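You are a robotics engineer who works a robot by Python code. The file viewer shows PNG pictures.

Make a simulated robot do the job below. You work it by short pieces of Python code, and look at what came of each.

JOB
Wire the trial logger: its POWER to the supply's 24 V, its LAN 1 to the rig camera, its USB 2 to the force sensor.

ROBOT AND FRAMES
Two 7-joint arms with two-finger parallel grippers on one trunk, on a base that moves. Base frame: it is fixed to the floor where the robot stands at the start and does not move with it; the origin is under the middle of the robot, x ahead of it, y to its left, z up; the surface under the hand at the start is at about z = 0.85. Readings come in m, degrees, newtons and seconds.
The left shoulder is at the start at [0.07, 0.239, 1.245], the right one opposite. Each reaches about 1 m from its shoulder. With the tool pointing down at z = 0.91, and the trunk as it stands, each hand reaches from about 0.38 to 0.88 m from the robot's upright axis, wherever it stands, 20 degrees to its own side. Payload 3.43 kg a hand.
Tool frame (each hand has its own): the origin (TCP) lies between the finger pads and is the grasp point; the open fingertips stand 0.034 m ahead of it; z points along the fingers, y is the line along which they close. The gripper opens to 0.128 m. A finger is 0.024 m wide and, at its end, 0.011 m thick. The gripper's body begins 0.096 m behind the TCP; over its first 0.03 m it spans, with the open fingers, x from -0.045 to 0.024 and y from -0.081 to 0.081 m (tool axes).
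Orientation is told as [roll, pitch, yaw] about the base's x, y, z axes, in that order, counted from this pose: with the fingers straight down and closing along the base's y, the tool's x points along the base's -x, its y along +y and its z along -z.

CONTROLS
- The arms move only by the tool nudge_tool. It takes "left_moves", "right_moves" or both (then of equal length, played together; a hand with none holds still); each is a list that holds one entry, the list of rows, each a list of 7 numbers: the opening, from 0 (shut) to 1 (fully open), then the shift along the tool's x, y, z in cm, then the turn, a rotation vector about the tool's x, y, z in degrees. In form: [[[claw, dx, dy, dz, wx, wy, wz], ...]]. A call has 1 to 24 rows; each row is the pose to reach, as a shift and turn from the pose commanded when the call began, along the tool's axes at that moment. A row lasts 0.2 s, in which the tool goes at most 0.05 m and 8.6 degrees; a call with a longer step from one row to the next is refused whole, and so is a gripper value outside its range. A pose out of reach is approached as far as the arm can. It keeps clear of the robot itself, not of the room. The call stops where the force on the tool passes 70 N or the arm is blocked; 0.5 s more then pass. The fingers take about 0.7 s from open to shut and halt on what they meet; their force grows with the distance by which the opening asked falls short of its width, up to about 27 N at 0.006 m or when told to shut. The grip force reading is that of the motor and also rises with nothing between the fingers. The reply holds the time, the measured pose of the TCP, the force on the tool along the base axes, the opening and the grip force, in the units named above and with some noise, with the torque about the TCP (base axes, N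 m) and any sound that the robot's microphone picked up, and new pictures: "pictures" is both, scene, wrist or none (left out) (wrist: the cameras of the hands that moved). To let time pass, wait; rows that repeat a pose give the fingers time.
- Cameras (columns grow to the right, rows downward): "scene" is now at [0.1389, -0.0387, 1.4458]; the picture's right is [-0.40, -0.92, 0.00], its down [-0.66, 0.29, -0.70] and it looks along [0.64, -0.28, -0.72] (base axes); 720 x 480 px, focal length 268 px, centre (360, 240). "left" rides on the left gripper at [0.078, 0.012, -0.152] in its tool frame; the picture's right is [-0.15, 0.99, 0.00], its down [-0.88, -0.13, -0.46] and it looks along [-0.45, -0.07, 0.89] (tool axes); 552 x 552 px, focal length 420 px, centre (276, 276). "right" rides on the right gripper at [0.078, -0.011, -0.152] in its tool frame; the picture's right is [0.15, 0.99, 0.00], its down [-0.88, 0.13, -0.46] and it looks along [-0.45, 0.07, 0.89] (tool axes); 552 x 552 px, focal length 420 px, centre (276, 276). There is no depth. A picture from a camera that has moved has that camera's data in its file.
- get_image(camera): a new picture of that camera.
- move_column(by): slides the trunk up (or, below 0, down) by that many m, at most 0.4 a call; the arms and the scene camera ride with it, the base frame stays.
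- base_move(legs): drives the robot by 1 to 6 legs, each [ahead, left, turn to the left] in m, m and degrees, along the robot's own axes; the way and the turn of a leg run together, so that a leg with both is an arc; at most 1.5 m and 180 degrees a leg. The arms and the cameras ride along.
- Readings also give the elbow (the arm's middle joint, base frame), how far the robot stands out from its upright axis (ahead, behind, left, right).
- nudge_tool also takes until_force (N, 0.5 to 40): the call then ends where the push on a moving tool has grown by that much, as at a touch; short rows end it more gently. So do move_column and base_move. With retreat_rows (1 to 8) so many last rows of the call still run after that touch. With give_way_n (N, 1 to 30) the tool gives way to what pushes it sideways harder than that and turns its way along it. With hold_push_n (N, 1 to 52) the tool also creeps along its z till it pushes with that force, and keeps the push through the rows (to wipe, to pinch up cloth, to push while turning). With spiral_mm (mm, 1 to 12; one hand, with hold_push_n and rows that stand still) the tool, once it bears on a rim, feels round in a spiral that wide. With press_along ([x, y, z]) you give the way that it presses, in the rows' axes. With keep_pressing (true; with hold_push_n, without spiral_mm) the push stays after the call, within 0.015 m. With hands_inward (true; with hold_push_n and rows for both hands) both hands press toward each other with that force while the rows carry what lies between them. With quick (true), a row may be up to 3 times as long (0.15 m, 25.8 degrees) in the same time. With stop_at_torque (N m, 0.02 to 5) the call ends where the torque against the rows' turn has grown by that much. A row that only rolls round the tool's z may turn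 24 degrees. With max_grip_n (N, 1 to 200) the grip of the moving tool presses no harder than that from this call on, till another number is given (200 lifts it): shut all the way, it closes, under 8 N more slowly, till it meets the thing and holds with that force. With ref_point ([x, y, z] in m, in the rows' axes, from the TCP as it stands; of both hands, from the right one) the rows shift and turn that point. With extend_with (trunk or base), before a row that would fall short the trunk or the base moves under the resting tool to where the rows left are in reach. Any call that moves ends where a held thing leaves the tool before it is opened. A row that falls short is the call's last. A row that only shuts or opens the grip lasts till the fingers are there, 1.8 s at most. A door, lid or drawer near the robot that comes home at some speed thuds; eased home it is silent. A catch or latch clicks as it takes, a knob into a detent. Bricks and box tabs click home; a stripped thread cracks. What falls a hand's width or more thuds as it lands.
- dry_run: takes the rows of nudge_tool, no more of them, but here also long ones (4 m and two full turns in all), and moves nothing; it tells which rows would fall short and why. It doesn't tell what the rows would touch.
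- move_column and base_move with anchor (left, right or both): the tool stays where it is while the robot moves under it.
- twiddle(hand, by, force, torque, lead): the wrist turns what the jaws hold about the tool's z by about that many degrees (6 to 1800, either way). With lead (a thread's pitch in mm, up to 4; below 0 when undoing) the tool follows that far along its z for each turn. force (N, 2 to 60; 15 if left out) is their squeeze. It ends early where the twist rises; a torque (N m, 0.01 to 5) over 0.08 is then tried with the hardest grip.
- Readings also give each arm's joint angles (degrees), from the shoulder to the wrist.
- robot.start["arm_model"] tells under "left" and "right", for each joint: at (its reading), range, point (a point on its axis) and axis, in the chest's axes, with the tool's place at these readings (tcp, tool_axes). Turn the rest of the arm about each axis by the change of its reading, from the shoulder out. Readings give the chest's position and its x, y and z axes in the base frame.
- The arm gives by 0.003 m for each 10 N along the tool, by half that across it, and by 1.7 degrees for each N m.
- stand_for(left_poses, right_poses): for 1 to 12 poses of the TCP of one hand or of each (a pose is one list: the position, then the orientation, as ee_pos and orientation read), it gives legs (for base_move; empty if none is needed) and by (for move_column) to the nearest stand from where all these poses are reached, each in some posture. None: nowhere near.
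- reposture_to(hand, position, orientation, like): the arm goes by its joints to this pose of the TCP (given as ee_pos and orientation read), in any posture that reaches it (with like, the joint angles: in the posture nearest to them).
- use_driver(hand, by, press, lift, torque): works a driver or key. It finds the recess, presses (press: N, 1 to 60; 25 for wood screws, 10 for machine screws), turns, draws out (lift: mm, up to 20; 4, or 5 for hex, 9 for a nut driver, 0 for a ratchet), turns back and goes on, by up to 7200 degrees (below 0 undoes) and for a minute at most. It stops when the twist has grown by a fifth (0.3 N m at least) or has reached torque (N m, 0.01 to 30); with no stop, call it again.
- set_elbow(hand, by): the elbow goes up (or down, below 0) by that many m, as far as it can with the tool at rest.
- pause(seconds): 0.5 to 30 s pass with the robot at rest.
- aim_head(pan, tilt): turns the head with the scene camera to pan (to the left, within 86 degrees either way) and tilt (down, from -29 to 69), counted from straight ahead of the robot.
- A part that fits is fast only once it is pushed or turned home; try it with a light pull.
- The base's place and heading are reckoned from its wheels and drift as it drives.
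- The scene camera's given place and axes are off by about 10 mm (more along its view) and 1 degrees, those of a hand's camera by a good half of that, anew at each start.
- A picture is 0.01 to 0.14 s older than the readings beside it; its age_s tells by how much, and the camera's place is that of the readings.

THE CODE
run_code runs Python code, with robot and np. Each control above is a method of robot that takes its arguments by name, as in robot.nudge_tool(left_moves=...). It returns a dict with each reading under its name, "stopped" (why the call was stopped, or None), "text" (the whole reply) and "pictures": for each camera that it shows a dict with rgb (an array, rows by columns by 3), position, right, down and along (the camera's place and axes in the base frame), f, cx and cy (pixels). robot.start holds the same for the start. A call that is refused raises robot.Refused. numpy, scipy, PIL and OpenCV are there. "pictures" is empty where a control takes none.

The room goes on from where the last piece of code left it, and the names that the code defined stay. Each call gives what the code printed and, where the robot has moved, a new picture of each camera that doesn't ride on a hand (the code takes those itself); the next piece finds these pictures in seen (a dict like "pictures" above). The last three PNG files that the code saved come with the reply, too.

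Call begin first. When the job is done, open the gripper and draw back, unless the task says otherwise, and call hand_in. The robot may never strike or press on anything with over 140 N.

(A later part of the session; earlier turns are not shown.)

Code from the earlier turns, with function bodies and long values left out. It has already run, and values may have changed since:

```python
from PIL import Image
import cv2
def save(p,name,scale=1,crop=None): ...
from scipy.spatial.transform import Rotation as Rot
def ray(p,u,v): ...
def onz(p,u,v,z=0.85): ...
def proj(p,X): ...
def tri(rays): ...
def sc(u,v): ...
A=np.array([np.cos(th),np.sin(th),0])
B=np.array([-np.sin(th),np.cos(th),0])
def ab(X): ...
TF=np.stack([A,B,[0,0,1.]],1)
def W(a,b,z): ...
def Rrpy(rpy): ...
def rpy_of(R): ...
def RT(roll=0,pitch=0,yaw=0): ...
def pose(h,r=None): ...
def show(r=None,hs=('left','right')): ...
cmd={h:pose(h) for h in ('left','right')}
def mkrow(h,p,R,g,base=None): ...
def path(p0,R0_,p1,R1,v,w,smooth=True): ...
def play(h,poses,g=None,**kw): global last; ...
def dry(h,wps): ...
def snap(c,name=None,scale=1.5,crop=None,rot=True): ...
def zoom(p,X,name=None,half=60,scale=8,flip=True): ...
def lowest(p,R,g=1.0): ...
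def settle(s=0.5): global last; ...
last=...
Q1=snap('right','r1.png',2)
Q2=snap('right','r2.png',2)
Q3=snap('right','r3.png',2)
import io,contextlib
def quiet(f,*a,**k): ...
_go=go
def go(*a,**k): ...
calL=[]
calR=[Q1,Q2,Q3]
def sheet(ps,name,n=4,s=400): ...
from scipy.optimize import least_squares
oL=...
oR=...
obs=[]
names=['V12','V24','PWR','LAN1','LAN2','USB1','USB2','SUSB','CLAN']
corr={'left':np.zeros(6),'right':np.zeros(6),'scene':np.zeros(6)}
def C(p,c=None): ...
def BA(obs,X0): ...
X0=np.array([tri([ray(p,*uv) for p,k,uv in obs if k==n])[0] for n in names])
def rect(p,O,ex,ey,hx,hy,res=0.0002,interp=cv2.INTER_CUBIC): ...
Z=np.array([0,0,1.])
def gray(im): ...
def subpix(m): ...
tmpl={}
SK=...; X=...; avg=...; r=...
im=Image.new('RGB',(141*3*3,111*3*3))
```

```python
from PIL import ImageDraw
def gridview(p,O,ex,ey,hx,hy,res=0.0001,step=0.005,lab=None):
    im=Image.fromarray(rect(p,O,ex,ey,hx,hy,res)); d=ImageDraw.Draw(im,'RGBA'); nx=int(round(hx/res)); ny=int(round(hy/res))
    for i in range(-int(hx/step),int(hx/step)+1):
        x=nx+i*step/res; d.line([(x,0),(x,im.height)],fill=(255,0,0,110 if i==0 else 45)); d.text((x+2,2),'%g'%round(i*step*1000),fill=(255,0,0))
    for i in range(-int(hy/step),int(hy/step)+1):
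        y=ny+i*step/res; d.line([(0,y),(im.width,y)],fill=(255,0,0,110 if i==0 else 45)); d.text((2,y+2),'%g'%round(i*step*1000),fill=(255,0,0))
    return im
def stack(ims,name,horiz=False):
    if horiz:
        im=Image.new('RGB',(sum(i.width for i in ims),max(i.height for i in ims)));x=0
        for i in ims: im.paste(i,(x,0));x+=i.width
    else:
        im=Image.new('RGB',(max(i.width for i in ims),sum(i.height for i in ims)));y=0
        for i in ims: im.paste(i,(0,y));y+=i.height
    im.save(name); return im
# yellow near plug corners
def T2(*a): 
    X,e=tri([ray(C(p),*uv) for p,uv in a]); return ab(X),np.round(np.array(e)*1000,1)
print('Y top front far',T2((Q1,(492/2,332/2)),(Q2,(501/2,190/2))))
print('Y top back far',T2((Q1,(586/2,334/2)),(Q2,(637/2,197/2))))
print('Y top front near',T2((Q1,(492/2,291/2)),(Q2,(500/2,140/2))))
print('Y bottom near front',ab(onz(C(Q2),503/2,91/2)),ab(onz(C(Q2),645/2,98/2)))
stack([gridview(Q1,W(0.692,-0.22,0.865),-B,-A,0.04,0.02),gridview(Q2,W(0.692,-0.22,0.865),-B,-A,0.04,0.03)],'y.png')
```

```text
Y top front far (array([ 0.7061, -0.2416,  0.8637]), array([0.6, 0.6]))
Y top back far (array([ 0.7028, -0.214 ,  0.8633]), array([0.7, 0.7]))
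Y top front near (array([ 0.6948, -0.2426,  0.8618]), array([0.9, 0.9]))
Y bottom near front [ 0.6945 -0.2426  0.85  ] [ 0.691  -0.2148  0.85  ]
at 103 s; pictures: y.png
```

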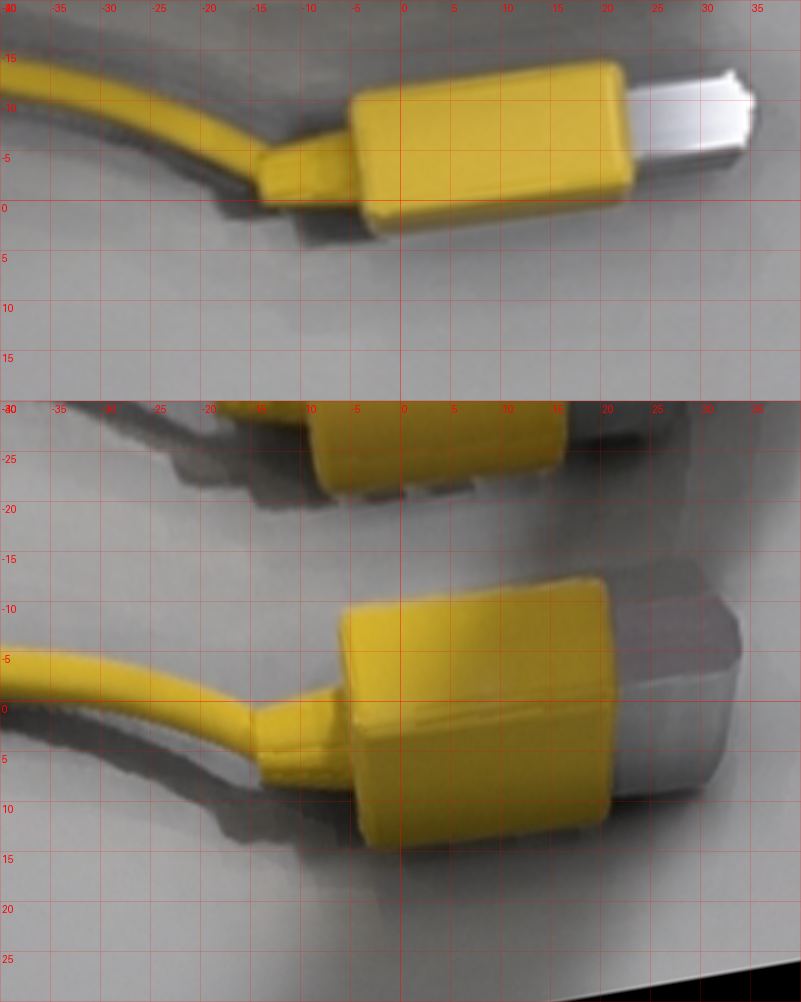

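```python
go('right',W(0.66,-0.26,0.98),RT(0,-30,40))
dry('right',[(W(0.68,-0.22,0.92),RT(0,-40,75))])
go('right',W(0.68,-0.22,0.93),RT(0,-40,70),g=0.5); settle(); show(hs=['right'])
Q4=snap('right','r1.png',2)
zoom(Q4,W(0.72,-0.245,0.857),'r2.png',half=90,scale=6)
go('right',W(0.68,-0.22,0.98),RT(0,-20,30),g=1.0)
go('right',W(0.765,-0.22,0.985),RT(0,0,0)); settle()
Q5=snap('right')
stack([gridview(Q5,W(0.72,-0.22,0.864),-B,-A,0.05,0.04)],'y.png')
go('right',W(0.60,-0.25,1.02),RT(pitch=-20))
```

```text
right hand would fall short: row 1 (row 1: joint 7 at its end (1 is at the shoulder); short by 0.057 m and 28.0 degrees; another posture of the arm reaches the last pose; with extend_with the robot looks for a place from which the rows are in reach)
!! off target right 0.0477 22.4
right abz [ 0.6658 -0.2487  0.9653] rpy [  0.1 -32.8  48.7] F [-0.3  0.6 -0.2] T [ 0.    0.   -0.02] w 0.0643 gf 0.0 q [89.9, 59.3, -104.0, 113.7, -100.3, 44.4, -171.8] elb [ 0.361  -0.5959  1.2436]
at 114 s; pictures: scene, r1.png, r2.png, y.png
```

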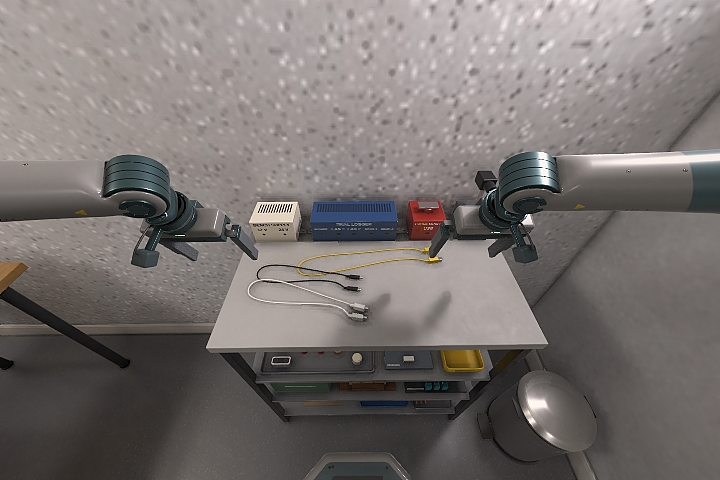

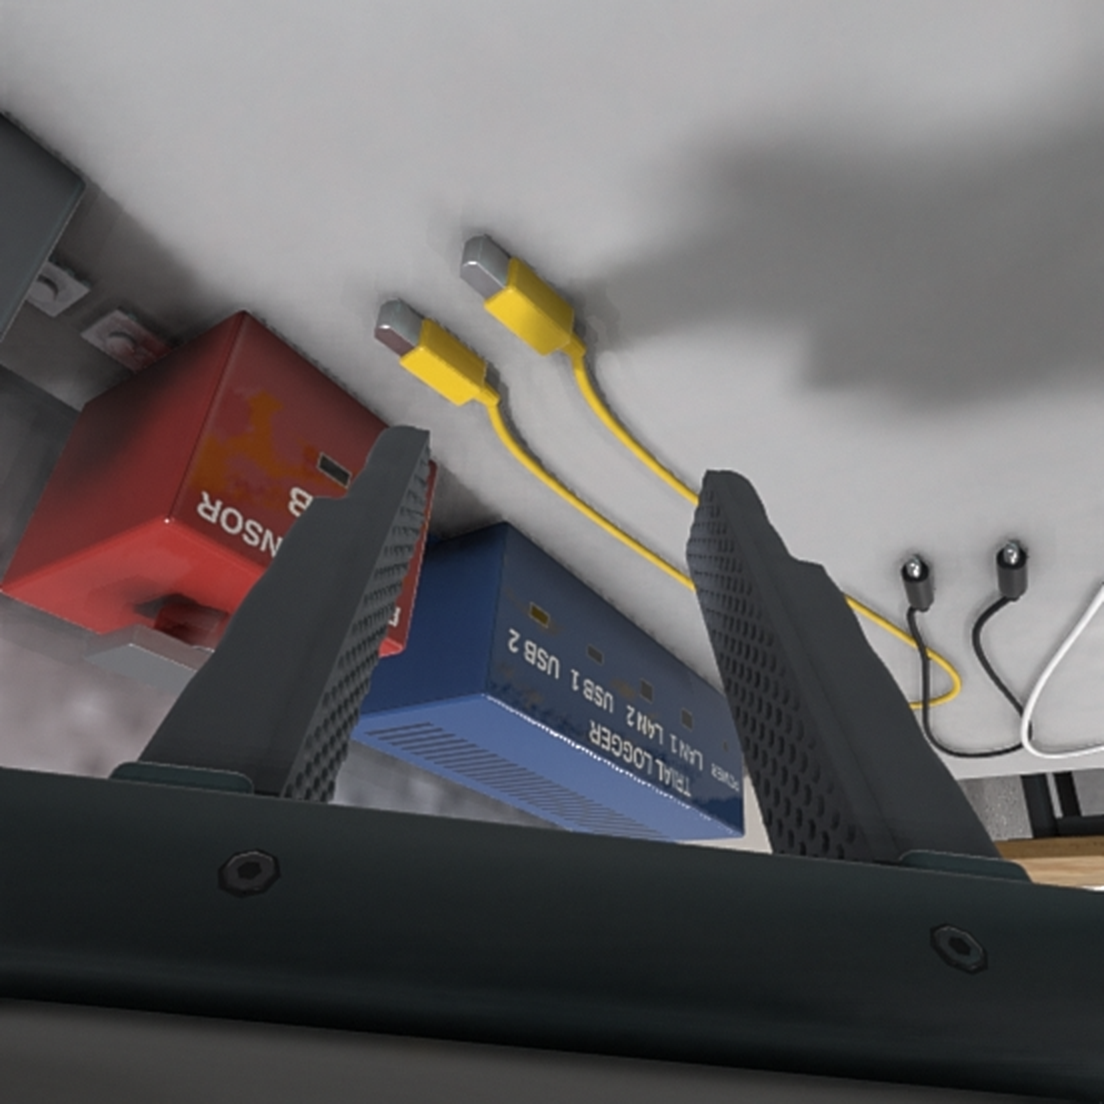

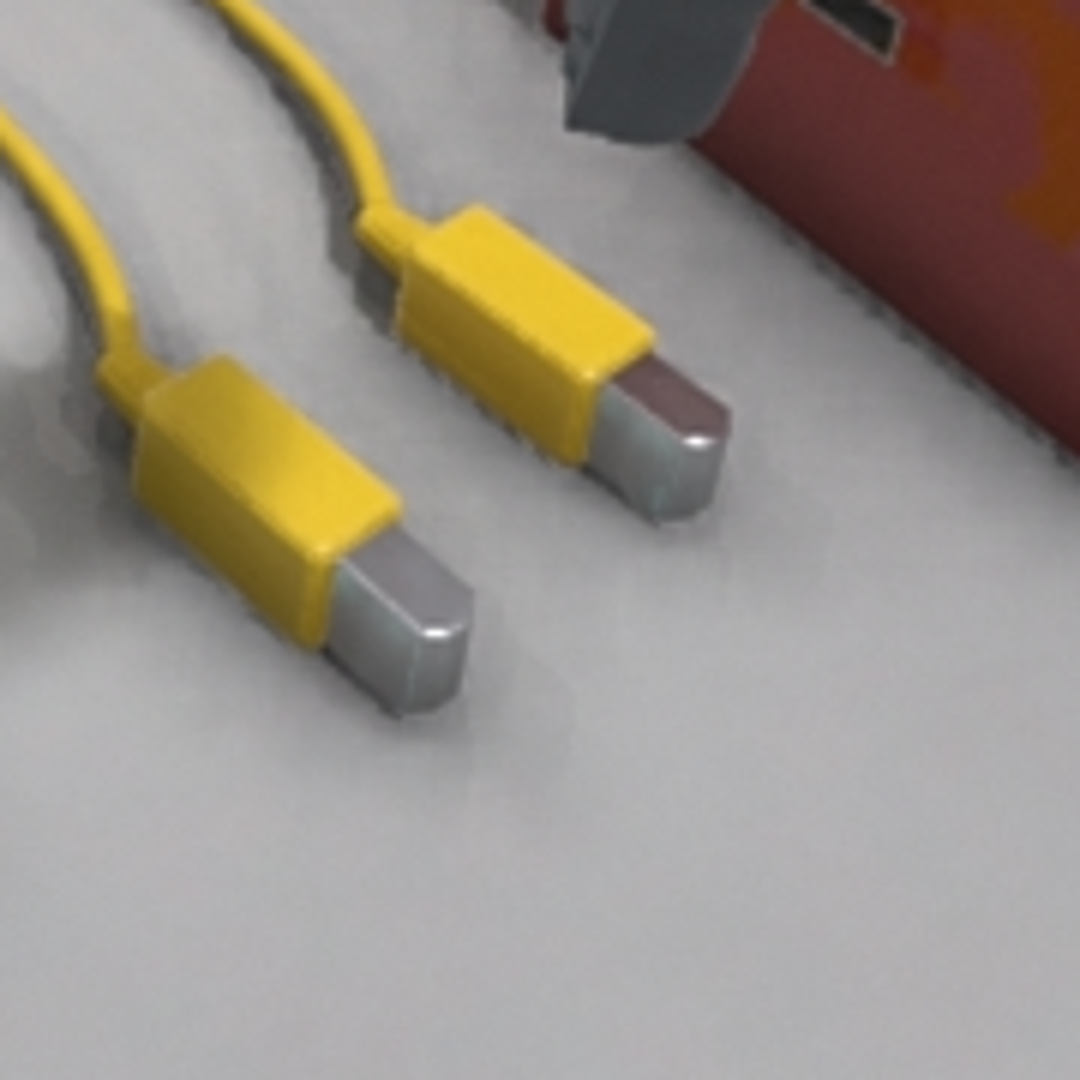

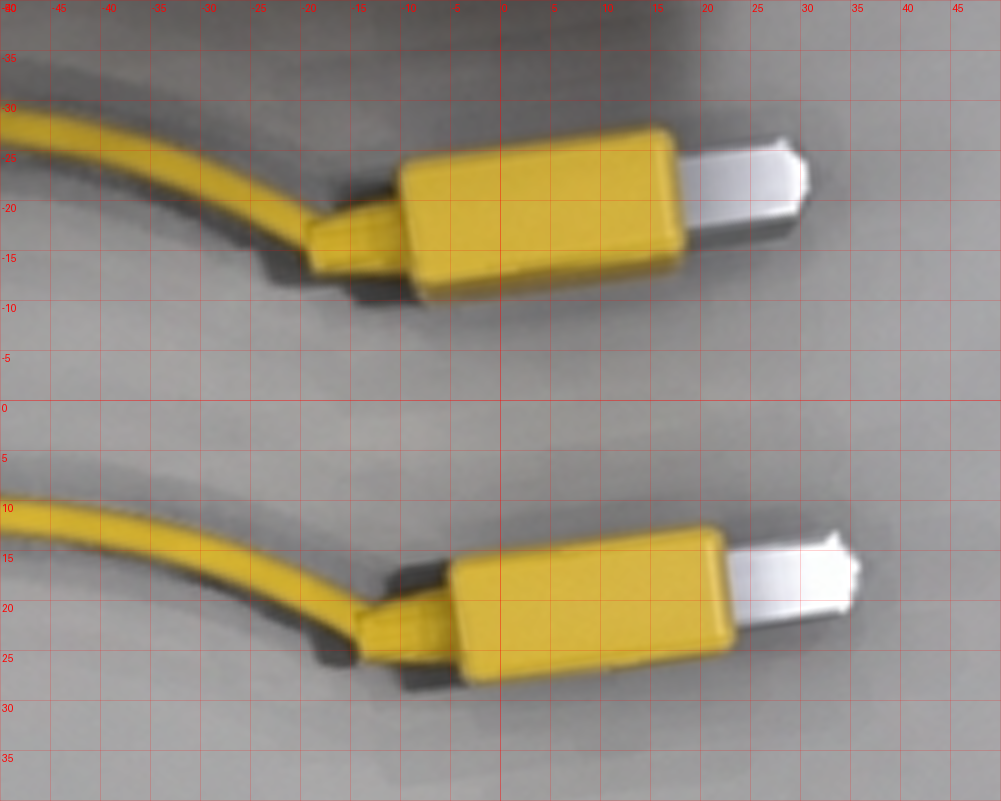

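```python
go('left',W(0.62,0.10,1.0),RT(0,0,-30),g=1.0)
dry('left',[(W(0.655,0.03,0.95),RT(0,0,-60)),(W(0.655,0.02,0.93),RT(0,0,-98)),(W(0.655,0.02,0.886),RT(0,0,-98)),(W(0.655,0.02,0.95),RT(0,0,-98)),(W(0.72,0.214,0.92),RT(0,0,0)),(W(0.77,0.214,0.915),RT(0,0,0))])
go('left',W(0.68,0.02,0.93),RT(0,0,0)); settle()
P6=snap('left','l.png',1.5)
stack([gridview(P6,W(0.635,0.02,0.8555),-B,-A,0.05,0.04)],'y.png')
```

```text
left hand would fall short: row 2, 3, 4, 5 (row 2: joint 7 at its end (1 is at the shoulder); short by 0.018 m and 31.0 degrees; another posture of the arm reaches the last pose; with extend_with the robot looks for a place from which the rows are in reach)
at 119 s; pictures: scene, l.png, y.png
```

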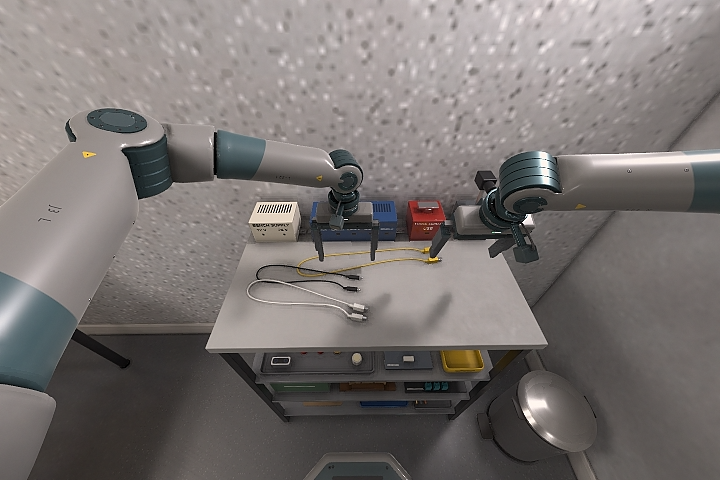

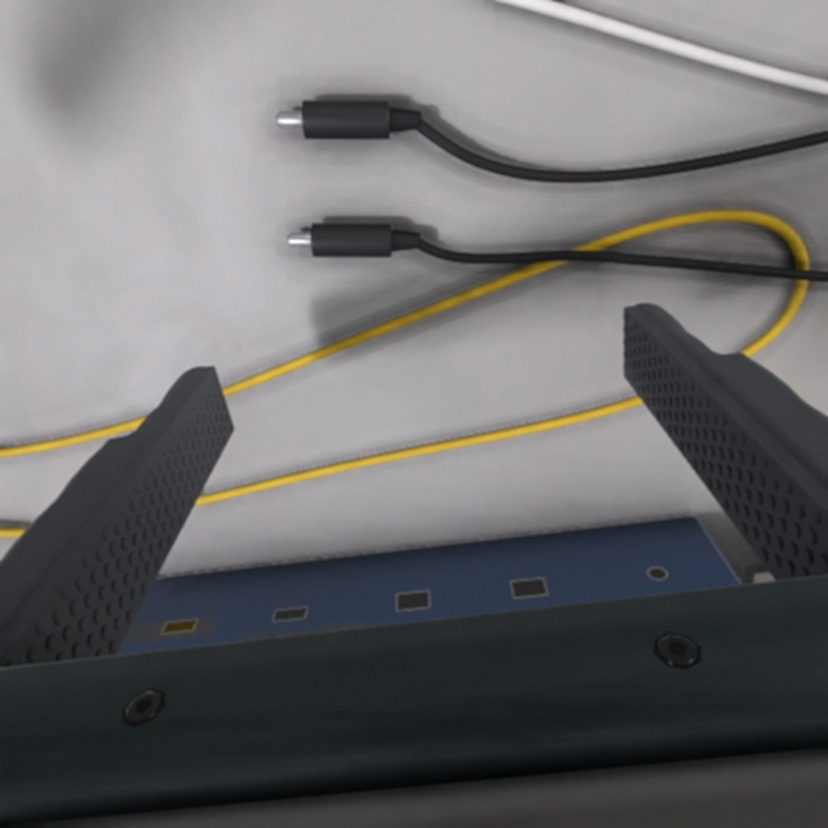

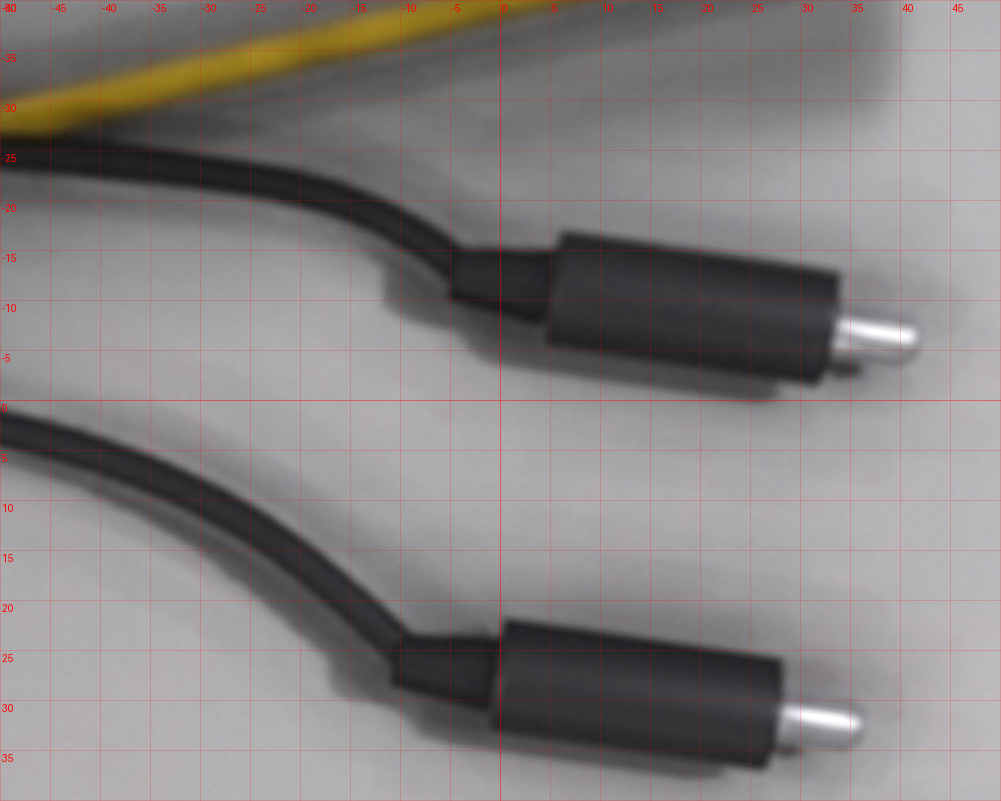

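```python
AM=robot.start['arm_model']
def fk(h,q,r=None,full=False):
    r=r or last; m=AM[h]; R=np.eye(3); t=np.zeros(3); pts=[]
    for i in range(7):
        ax=np.array(m['axis'][i]); ax/=np.linalg.norm(ax); pt=np.array(m['point'][i])
        pts.append(R@pt+t)
        Ri=Rot.from_rotvec(ax*np.radians(q[i]-m['at'][i])).as_matrix()
        t=t+R@(pt-Ri@pt); R=R@Ri
    Cx=np.array(r['chest axes']).T; c=np.array(r['chest position'])
    p=c+Cx@(R@np.array(m['tcp'])+t); Rt=Cx@R@np.array(m['tool_axes']).T
    if full: return p,Rt,[c+Cx@x for x in pts]
    return p,Rt
for h in ('left','right'):
    p_,R_=fk(h,last[h+'_joint angles']); print(ab(p_),ab(pose(h)[0]),rpy_of(TF.T@R_),rpy_of(TF.T@pose(h)[1]))
def ik(h,p,R,q0):
    lo,hi=np.array(AM[h]['range']).T; q0=np.clip(np.array(q0,float),lo+0.1,hi-0.1)
    def f(q):
        a_,b_=fk(h,q); return np.r_[(a_-p)*1000,np.degrees(Rot.from_matrix(b_.T@R).as_rotvec())*3,(q-q0)*0.01]
    s=least_squares(f,q0,bounds=(lo,hi)); return np.round(s.x),round(float(np.linalg.norm(s.fun[:6])),1)
```

```text
[0.6783 0.0205 0.932 ] [0.6795 0.0198 0.9303] [-0.0003 -0.2799  0.3294] [ 0.1 -0.1  0.4]
[ 0.5977 -0.2531  1.0221] [ 0.5994 -0.2533  1.0205] [  0.1014 -20.2516   0.0973] [  0.1 -20.1   0.1]
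at 119 s; pictures: none, as the robot has not moved
```

```python
go('left',W(0.60,0.15,1.05),RT())
go('left',W(0.52,0.25,1.12),RT()); show(hs=['left'])
q=last['left_joint angles']; q2=q[:4]+[q[4]+180,-q[5],q[6]+180]
print(ik('left',W(0.52,0.25,1.12),RT(),q2))
for t in np.linspace(0,1,9):
    p_,R_=fk('left',np.array(q)*(1-t)+np.array(q2)*t); print(ab(p_),round(lowest(p_,R_),3))
try:
    last=robot.reposture_to(hand='left',position=list(W(0.52,0.25,1.12)),orientation=list(rpy_of(RT())),like=q2)
    cmd['left']=pose('left'); show()
except robot.Refused as e: print('refused',e)
```

```text
left abz [0.5195 0.249  1.1214] rpy [ 0.1 -0.1  0.3] F [ 0.7  0.1 -0.3] T [0.03 0.01 0.01] w 0.128 gf 0.1 q [119.6, 52.3, -108.8, 127.2, -73.1, 83.7, -108.4] elb [0.376  0.557  1.3902]
(array([ 119.,   52., -109.,  126.,  107.,  -83.,   71.]), 0.0)
[0.5154 0.2528 1.122 ] 1.088
[0.4666 0.1455 1.153 ] 1.096
[0.4613 0.0629 1.2274] 1.192
[0.5096 0.0232 1.3014] 1.247
[0.5894 0.0301 1.3322] 1.252
[0.6573 0.0731 1.3022] 1.223
[0.6724 0.1343 1.2287] 1.169
[0.6189 0.197  1.1539] 1.118
[0.5154 0.2529 1.122 ] 1.088
left abz [0.5196 0.2493 1.1217] rpy [-0.1 -0.3  0.1] F [0.3 0.6 0.2] T [-0.   -0.02 -0.01] w 0.128 gf 0.1 q [117.3, 52.9, -106.3, 127.3, 106.0, -84.7, 71.8] elb [0.3777 0.5613 1.3801]
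right abz [ 0.5993 -0.2534  1.0188] rpy [  0.  -20.1   0.1] F [0.3 0.  0.7] T [ 0.01 -0.01  0.02] w 0.128 gf 0.1 q [101.6, 52.8, -107.2, 129.0, -109.6, 74.8, -100.8] elb [ 0.397  -0.5638  1.3067]
at 128 s; pictures: scene
```

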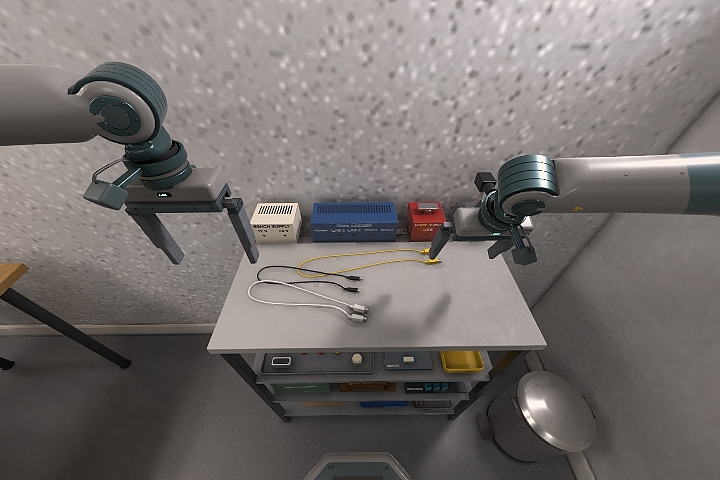

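```python
def dirv(yaw): return TF@np.array([np.cos(np.radians(yaw)),np.sin(np.radians(yaw)),0])
yw=-98.3; cb=W(0.6442,0.0008,0.8555); gp=cb-dirv(yw)*0.004
go('left',W(0.63,0.05,1.0),RT(0,0,-60),g=0.21)
go('left',np.r_[gp[:2],0.91],RT(0,0,yw),fix=1); settle(); show(hs=['left'])
P7=snap('left','l.png',2)
stack([gridview(P7,cb,dirv(yw),dirv(yw-90),0.05,0.03)],'y.png')
```

```text
left abz [0.644  0.0052 0.9094] rpy [  0.2  -0.1 -98.5] F [-0.1 -1.1 -0.2] T [ 0.03  0.03 -0.02] w 0.0268 gf 0.2 q [89.8, 14.9, -107.3, 93.1, 88.5, -72.3, -19.6] elb [0.5448 0.3181 1.252 ]
at 135 s; pictures: scene, l.png, y.png
```

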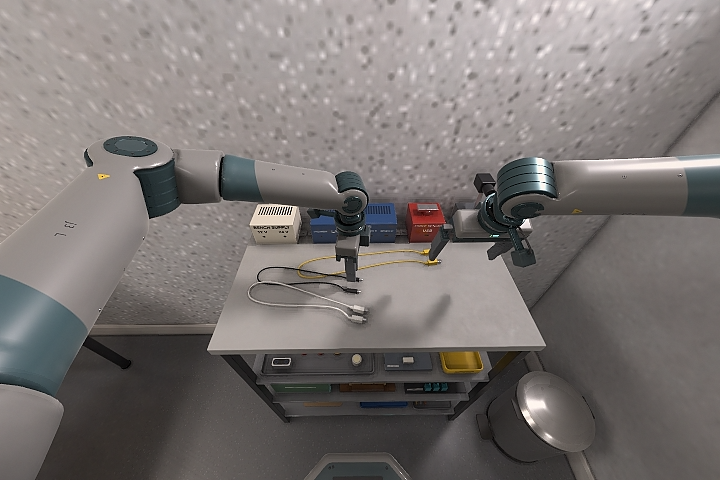

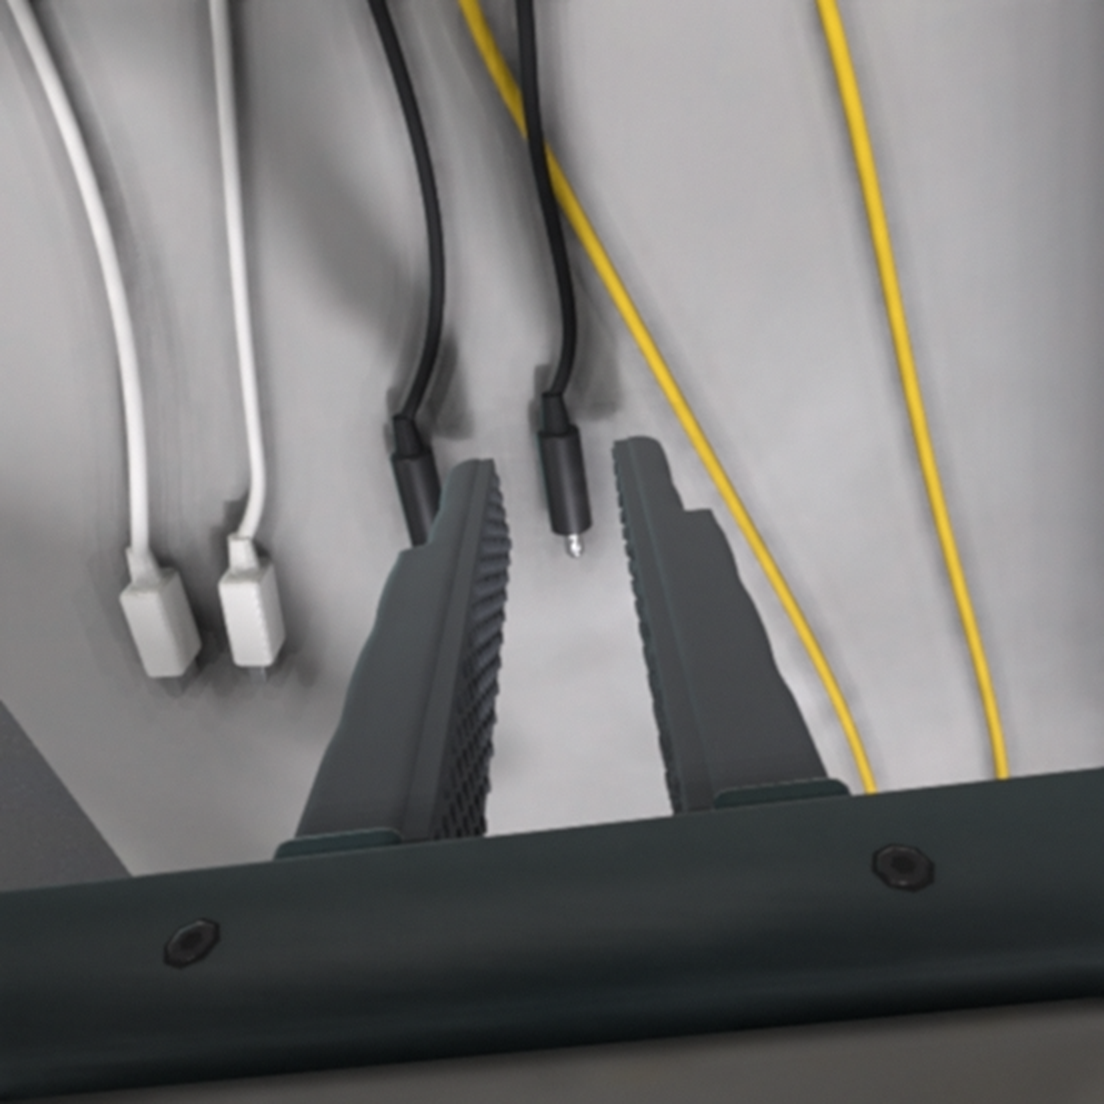

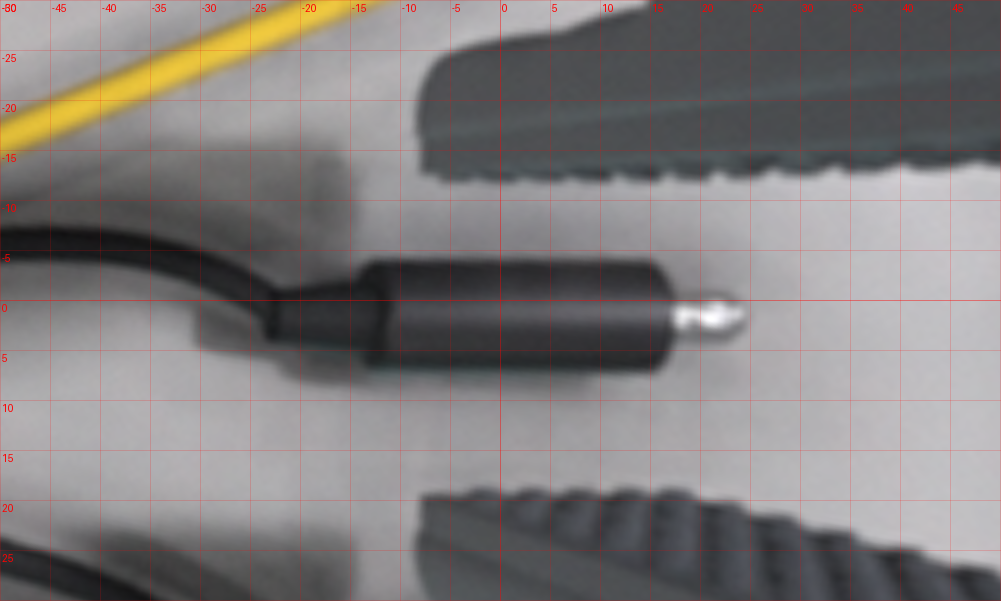

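```python
gp=cb+dirv(yw-90)*0.0012-dirv(yw)*0.003
go('left',np.r_[gp[:2],0.891],RT(0,0,yw),floor=0.85,v=0.01); show(hs=['left'])
r=go('left',np.r_[gp[:2],0.881],RT(0,0,yw),floor=0.84,v=0.001,until_force=3); show(hs=['left'])
settle(); show(hs=['left'])
```

```text
left abz [0.6441 0.0036 0.8922] rpy [  0.1  -0.2 -97.8] F [0.  0.2 0.4] T [-0.01 -0.    0.  ] w 0.0268 gf 0.0 q [88.1, 14.4, -107.8, 92.1, 87.1, -71.5, -19.0] elb [0.5446 0.3116 1.2374]
STOPPED: stopped in row 13 (left hand): the force on the tool changed by as much as was asked; the commanded pose now lies on the row's line, as far along as the tool got
left abz [0.6431 0.0061 0.8838] rpy [  0.    0.  -98.4] F [-0.   0.1  1.3] T [ 0.01 -0.02 -0.04] w 0.0268 gf 0.1 q [87.4, 14.3, -108.1, 91.5, 86.6, -71.3, -19.8] elb [0.5435 0.3133 1.2328]
STOPPED stopped in row 13 (left hand): the force on the tool changed by as much as was asked; the commanded pose now lies on the row's line, as far along as the tool got
left abz [0.6431 0.0062 0.8838] rpy [  0.    0.  -98.4] F [-0.2 -1.1 -0.6] T [-0.02  0.02  0.  ] w 0.0268 gf 0.2 q [87.4, 14.3, -108.1, 91.5, 86.6, -71.3, -19.8] elb [0.5435 0.3133 1.2328]
at 139 s; pictures: scene
```

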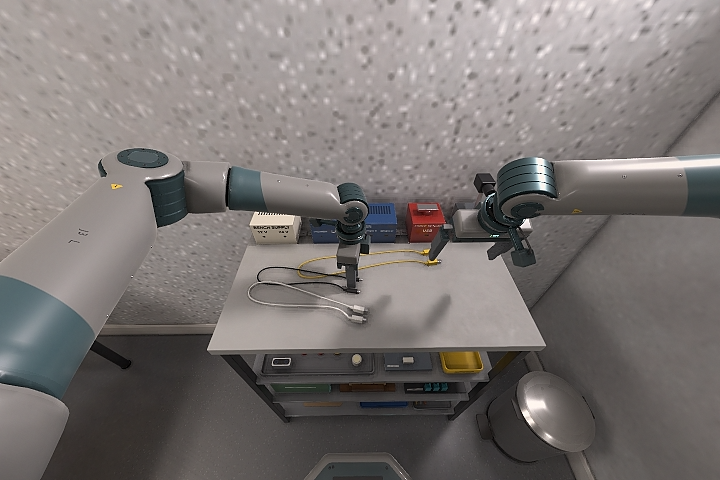

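```python
def setgrip(h,g,n=2,**kw):
    r=play(h,[cmd[h]]*n,g,**kw); return r
go('left',pose('left')[0]+np.array([0,0,0.001]),RT(0,0,yw),floor=0.84)
setgrip('left',0.0); show(hs=['left'])
pg,Rg=pose('left')
go('left',pg+np.array([0,0,0.04]),v=0.01,floor=0.84); settle(); show(hs=['left'])
P8=snap('left','l.png',2)
```

```text
left abz [0.6439 0.0051 0.8845] rpy [ -0.1   0.1 -98.4] F [-0.4  0.2  0.4] T [-0.    0.01  0.01] w 0.0108 gf 26.9 q [87.5, 14.3, -108.0, 91.5, 86.7, -71.4, -19.9] elb [0.5432 0.3127 1.2324]
left abz [0.6433 0.0069 0.926 ] rpy [ -0.1   0.1 -98.4] F [-0.3 -0.   0.2] T [ 0.01 -0.01  0.01] w 0.0108 gf 27.0 q [90.4, 15.2, -105.8, 93.6, 89.2, -74.3, -19.6] elb [0.5433 0.3182 1.2546]
at 143 s; pictures: scene, l.png
```

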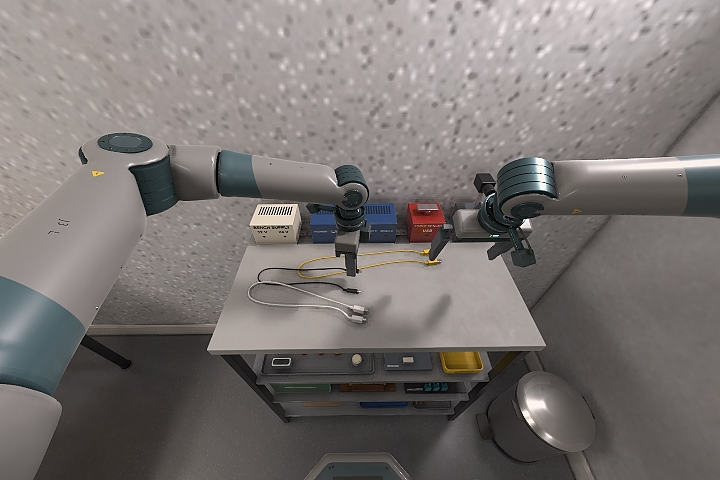

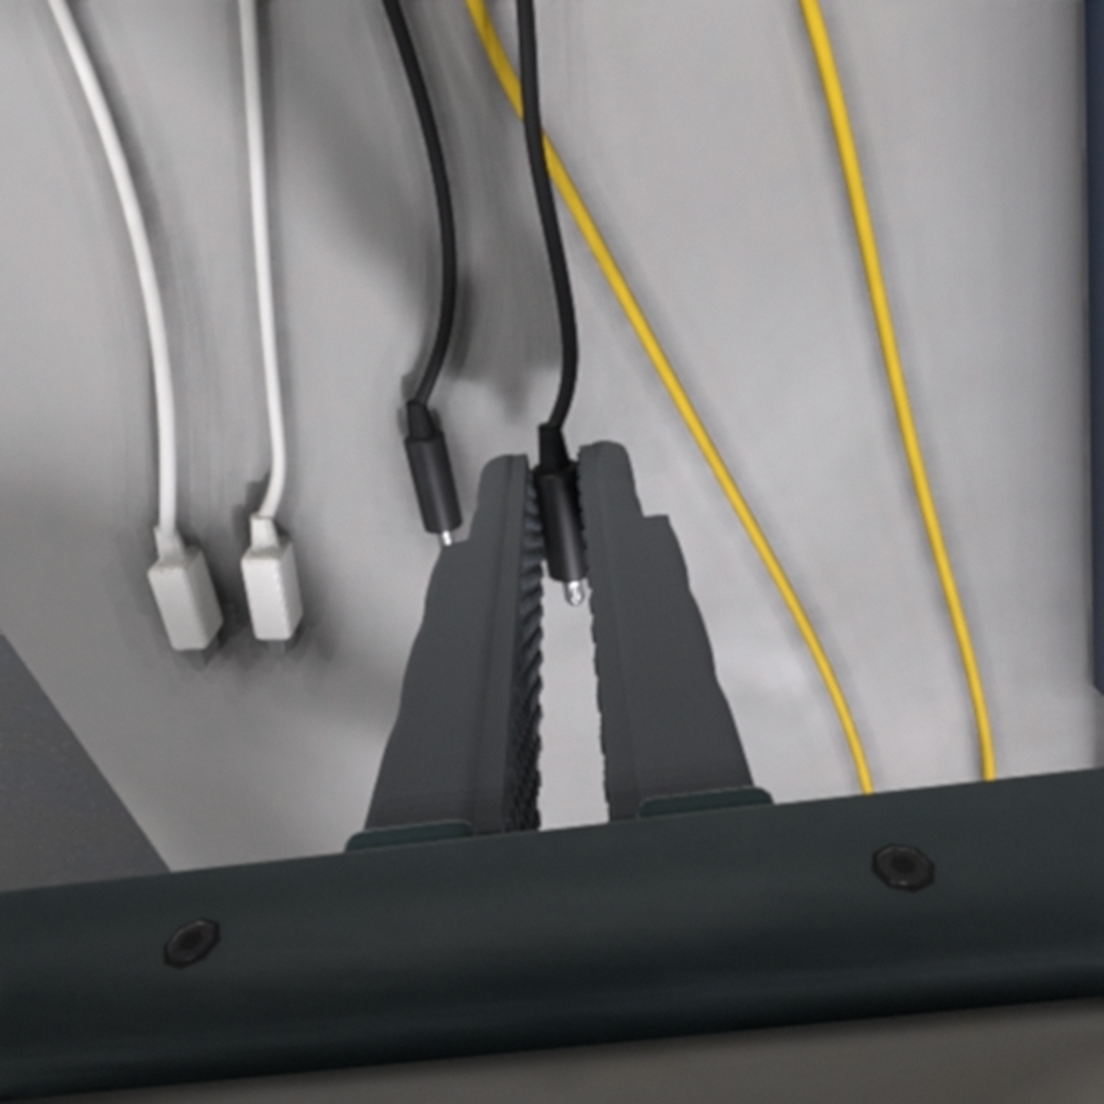

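```python
def toolview(p,h,y=0.0,r=None,hx=0.045,hy=0.025,cx=-0.005,cz=0.02):
    pt,Rt=pose(h,r); return gridview(p,pt+Rt@np.array([cx,y,cz]),-Rt[:,0],Rt[:,2],hx,hy)
go('right',W(0.54,-0.09,0.95),RT(0,-40,10),g=1.0); settle(); show()
Q6=snap('right','r1.png',1.5)
stack([toolview(Q6,'left',cx=0,cz=0.03)],'y.png')
```

```text
left abz [0.643  0.0076 0.9252] rpy [ -0.1   0.  -98.4] F [ 0.2 -0.6  0.3] T [ 0.02  0.01 -0.02] w 0.0108 gf 27.1 q [93.5, 15.1, -107.0, 94.3, 92.0, -73.7, -19.6] elb [0.5438 0.3183 1.2538]
right abz [ 0.5411 -0.0886  0.9493] rpy [  0.1 -39.9   9.9] F [ 0.2 -0.2 -0.1] T [-0.    0.04  0.01] w 0.128 gf 0.1 q [86.8, 28.6, -111.2, 143.1, -148.3, 92.1, -70.1] elb [ 0.506  -0.4218  1.2101]
at 147 s; pictures: scene, r1.png, y.png
```

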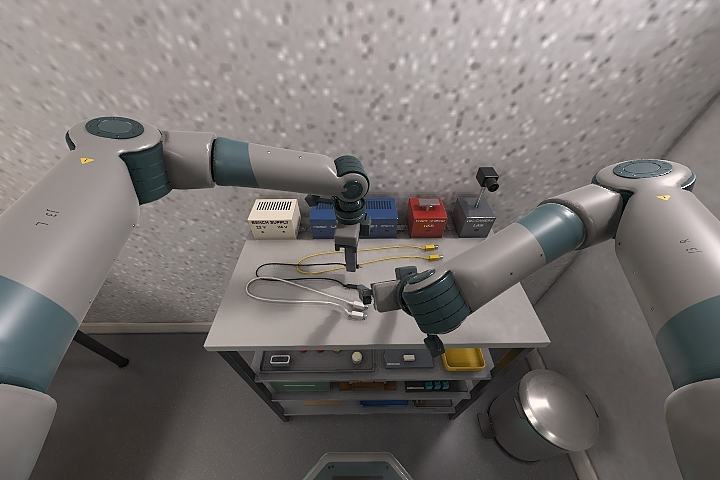

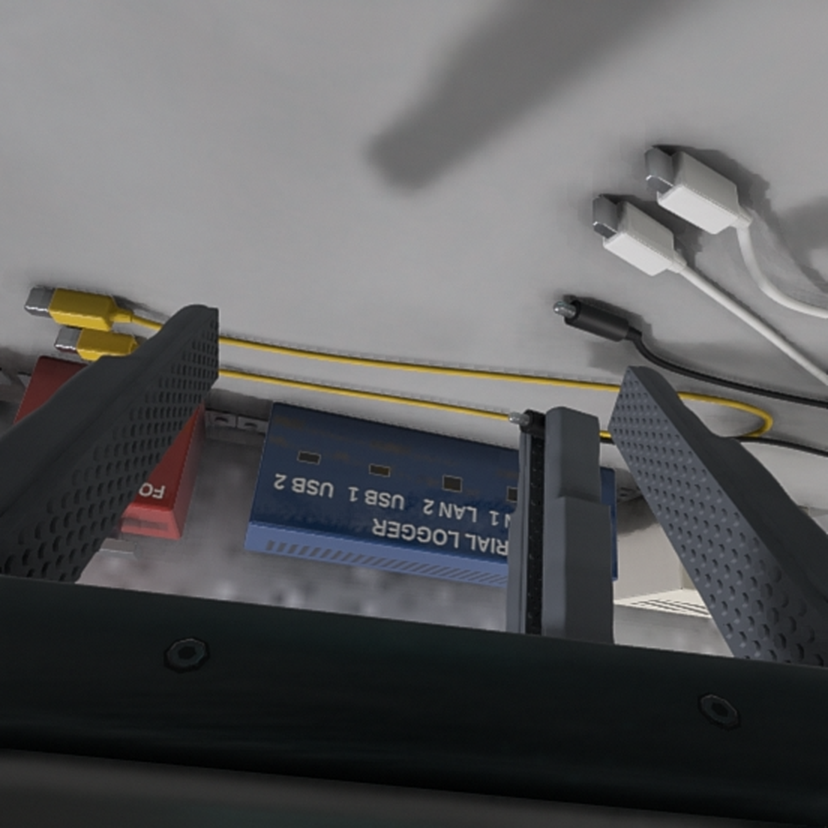

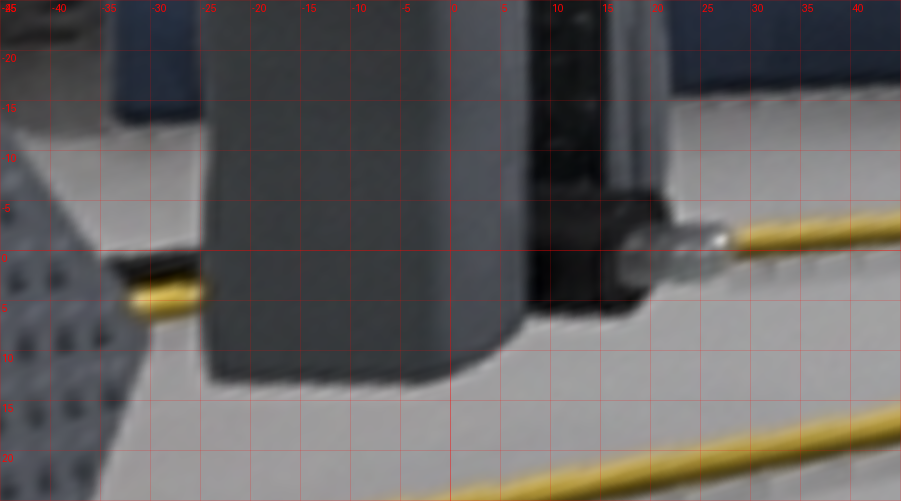

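```python
def topview(p,h,z,hx=0.045,hy=0.02,cx=-0.01):
    pt,Rt=p['pose']; return gridview(p,pt+Rt@np.array([cx,0,z]),-Rt[:,0],-Rt[:,1],hx,hy)
go('right',W(0.58,-0.25,1.02),RT(0,-20,0))
YW0=-0.3
N=dirv(YW0); Lf=dirv(YW0+90)
tip=np.array([-0.028,0,0.0295]); Rins=RT(0,0,YW0)
def tcp_for(sock,gap,tip,R,dl=0,dz=0): return SK[sock]-N*gap+Lf*dl+Z*dz-R@tip
go('left',W(0.68,0.05,0.97),RT(0,0,-70),v=0.02)
go('left',W(0.72,0.19,0.96),RT(0,0,-10),v=0.02)
go('left',tcp_for('V24',0.015,tip,Rins),Rins,v=0.015,fix=1); settle(); show(hs=['left'])
P9=snap('left','l.png',2)
def faceview(p,sock,hx=0.025,hy=0.025): return gridview(p,SK[sock],-Lf,-Z,hx,hy)
stack([topview(P9,'left',0.0295,cx=0),faceview(P9,'V24')],'y.png')
```

```text
left abz [0.7418 0.2138 0.9158] rpy [ 0.4  0.3 -0.4] F [ 0.6 -0.6 -0.3] T [0.01 0.   0.01] w 0.0108 gf 27.4 q [94.4, 31.4, -111.2, 81.8, 96.5, -72.3, 48.6] elb [0.5023 0.4352 1.2564]
at 156 s; pictures: scene, l.png, y.png
```

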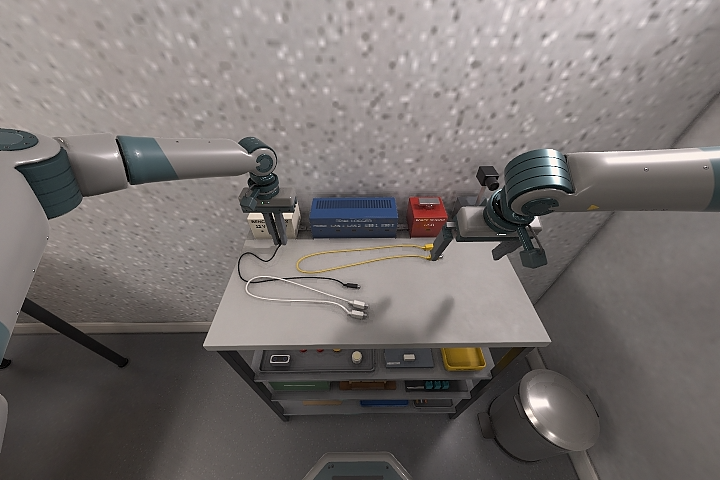

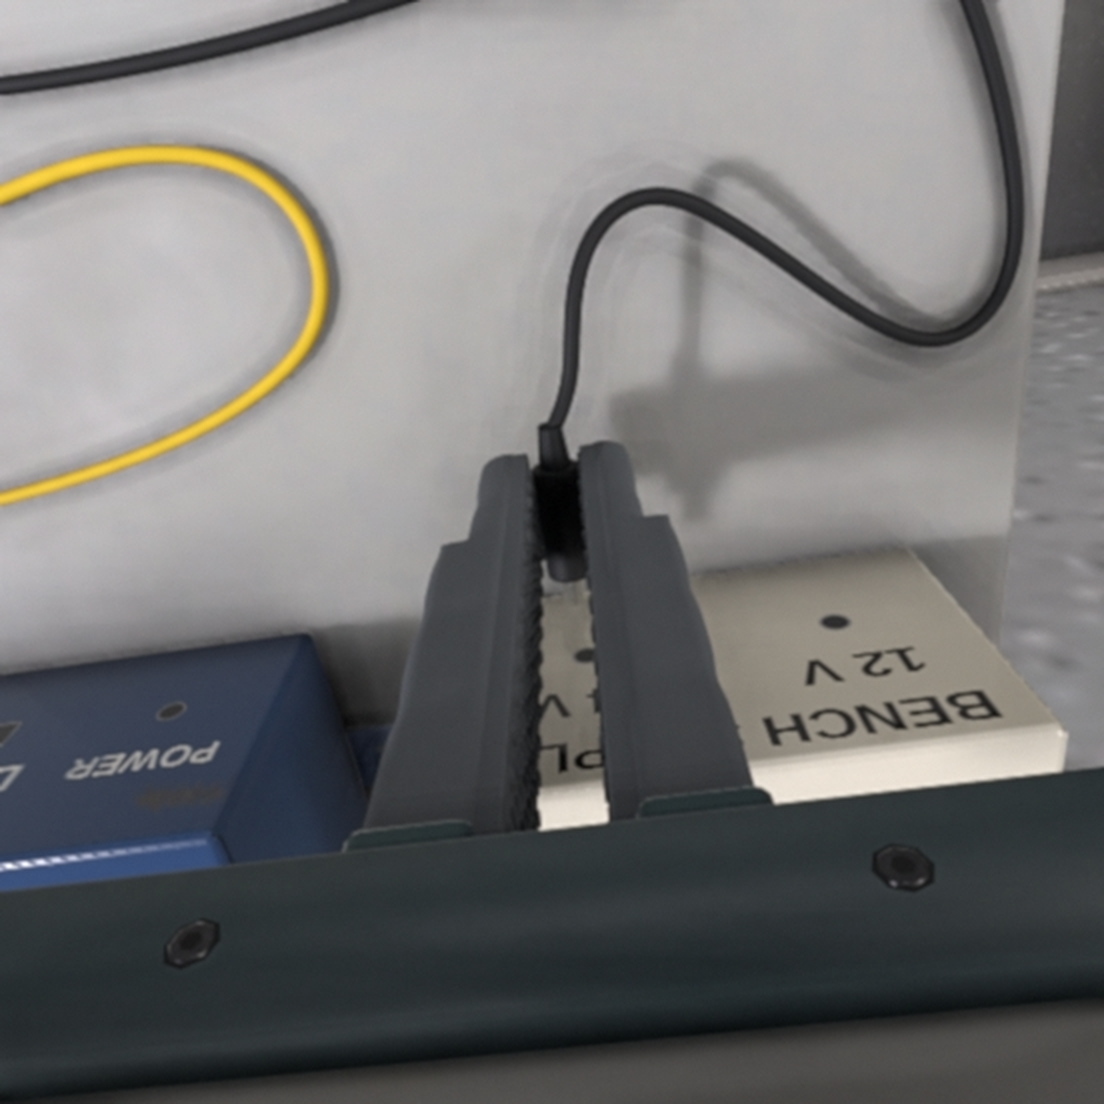

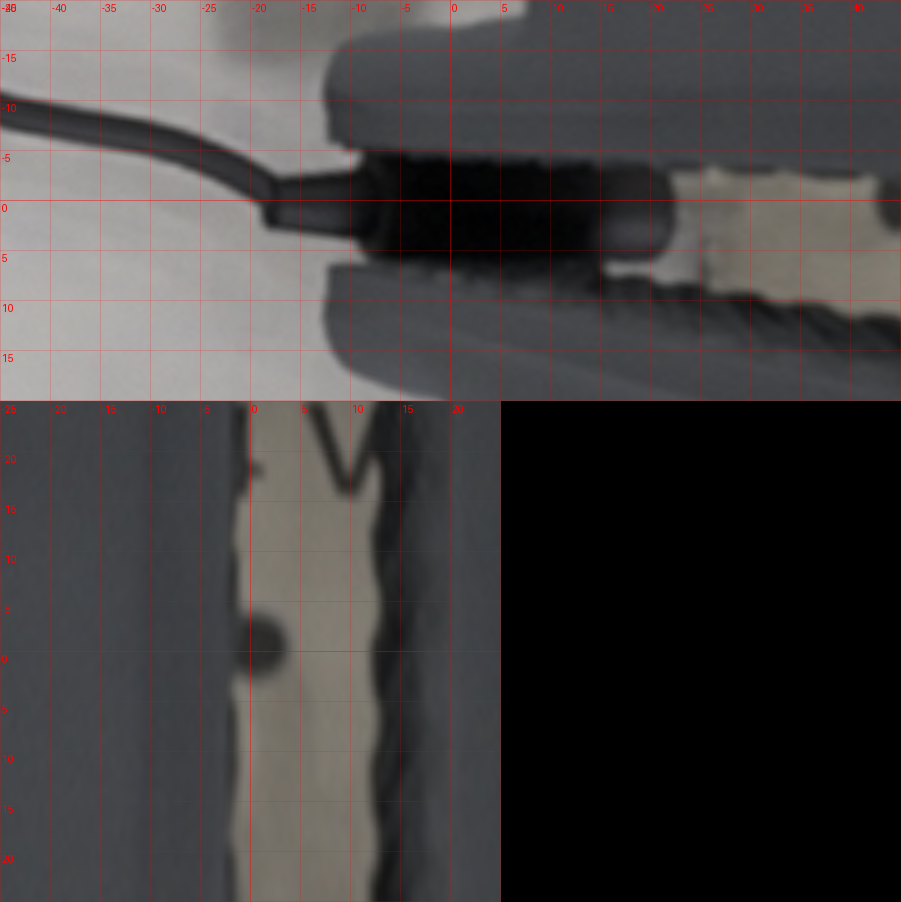

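```python
def tiperr(h,sock,tip,r=None):
    p,R=pose(h,r); d=p+R@tip-SK[sock]; return np.array([d@N,d@Lf,d[2]])*1000
def fine(h,p,R,pt=np.array([0,0,0.03]),tol=0.0004,n=5,gain=0.8):
    for i in range(n):
        settle(0.5); pm,Rm=pose(h)
        e=(p+R@pt)-(pm+Rm@pt); rv=Rot.from_matrix(Rm.T@R).as_rotvec()
        if np.linalg.norm(e)<tol and np.degrees(np.linalg.norm(rv))<0.4: break
        cmd[h]=(pm,Rm); R2=Rm@Rot.from_rotvec(rv*gain).as_matrix(); p2=pm+Rm@pt+e*gain-R2@pt
        play(h,[(p2,R2)]*2)
    else: settle(0.5)
    cmd[h]=pose(h); pm,Rm=pose(h); e=(p+R@pt)-(pm+Rm@pt)
    print('fine',h,i,np.round(ab(e)*1000,1),round(np.degrees(Rot.from_matrix(Rm.T@R).magnitude()),2))
def extra(r):
    ex=[l for l in r['text'].split('\n') if not any(l.startswith(k) for k in ('t:','left_','right_','trunk travel','robot x','stands out','chest','head pan')) and 'joints allow' not in l]
    if ex: print(ex)
def rel(h,d,step=0.001,hold=0,**kw):
    p,R=pose(h); cmd[h]=(p,R); d=np.array(d); n=max(1,int(np.ceil(np.linalg.norm(d)/step-1e-6)))
    r=play(h,[(p+d*(i+1)/n,R) for i in range(n)]+[(p+d,R)]*hold,**kw); extra(r); return r
def st(h,sock,tip):
    print('tip(n,l,z) mm',np.round(tiperr(h,sock,tip),1),'F',np.round(TF.T@np.array(last[h+'_force']),1),'T',np.round(TF.T@np.array(last[h+'_ft_torque']),2),'rpy',np.round(rpy_of(TF.T@pose(h)[1]),1),'w',last[h+'_grip_width'])
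go('left',tcp_for('V24',0.003,tip,Rins),Rins,v=0.005)
fine('left',tcp_for('V24',0.003,tip,Rins),Rins,tip); st('left','V24',tip)
rel('left',N*0.013,until_force=6); st('left','V24',tip); settle(); st('left','V24',tip)
P10=snap('left'); stack([topview(P10,'left',0.0295,cx=0)],'y.png')
```

```text
fine left 4 [-1.6  1.   1.1] 0.36
tip(n,l,z) mm [-1.4 -0.9 -1.1] F [-0.1  0.5 -0.3] T [-0.03 -0.01 -0.02] rpy [ 0.3  0.  -0.5] w 0.0108
STOPPED: stopped in row 8 (left hand): the force on the tool changed by as much as was asked; the commanded pose now lies on the row's line, as far along as the tool got
["stopped in row 8 (left hand): the force on the tool changed by as much as was asked; the commanded pose now lies on the row's line, as far along as the tool got"]
tip(n,l,z) mm [ 4.  -0.5 -0.9] F [0.7 2.4 0. ] T [ 0.06 -0.03  0.07] rpy [ 0.6  0.  -0.2] w 0.0108
tip(n,l,z) mm [ 4.  -0.6 -0.9] F [-0.1  2.6 -0.8] T [0.09 0.   0.11] rpy [ 0.7  0.  -0.2] w 0.0108
at 166 s; pictures: scene, y.png
```

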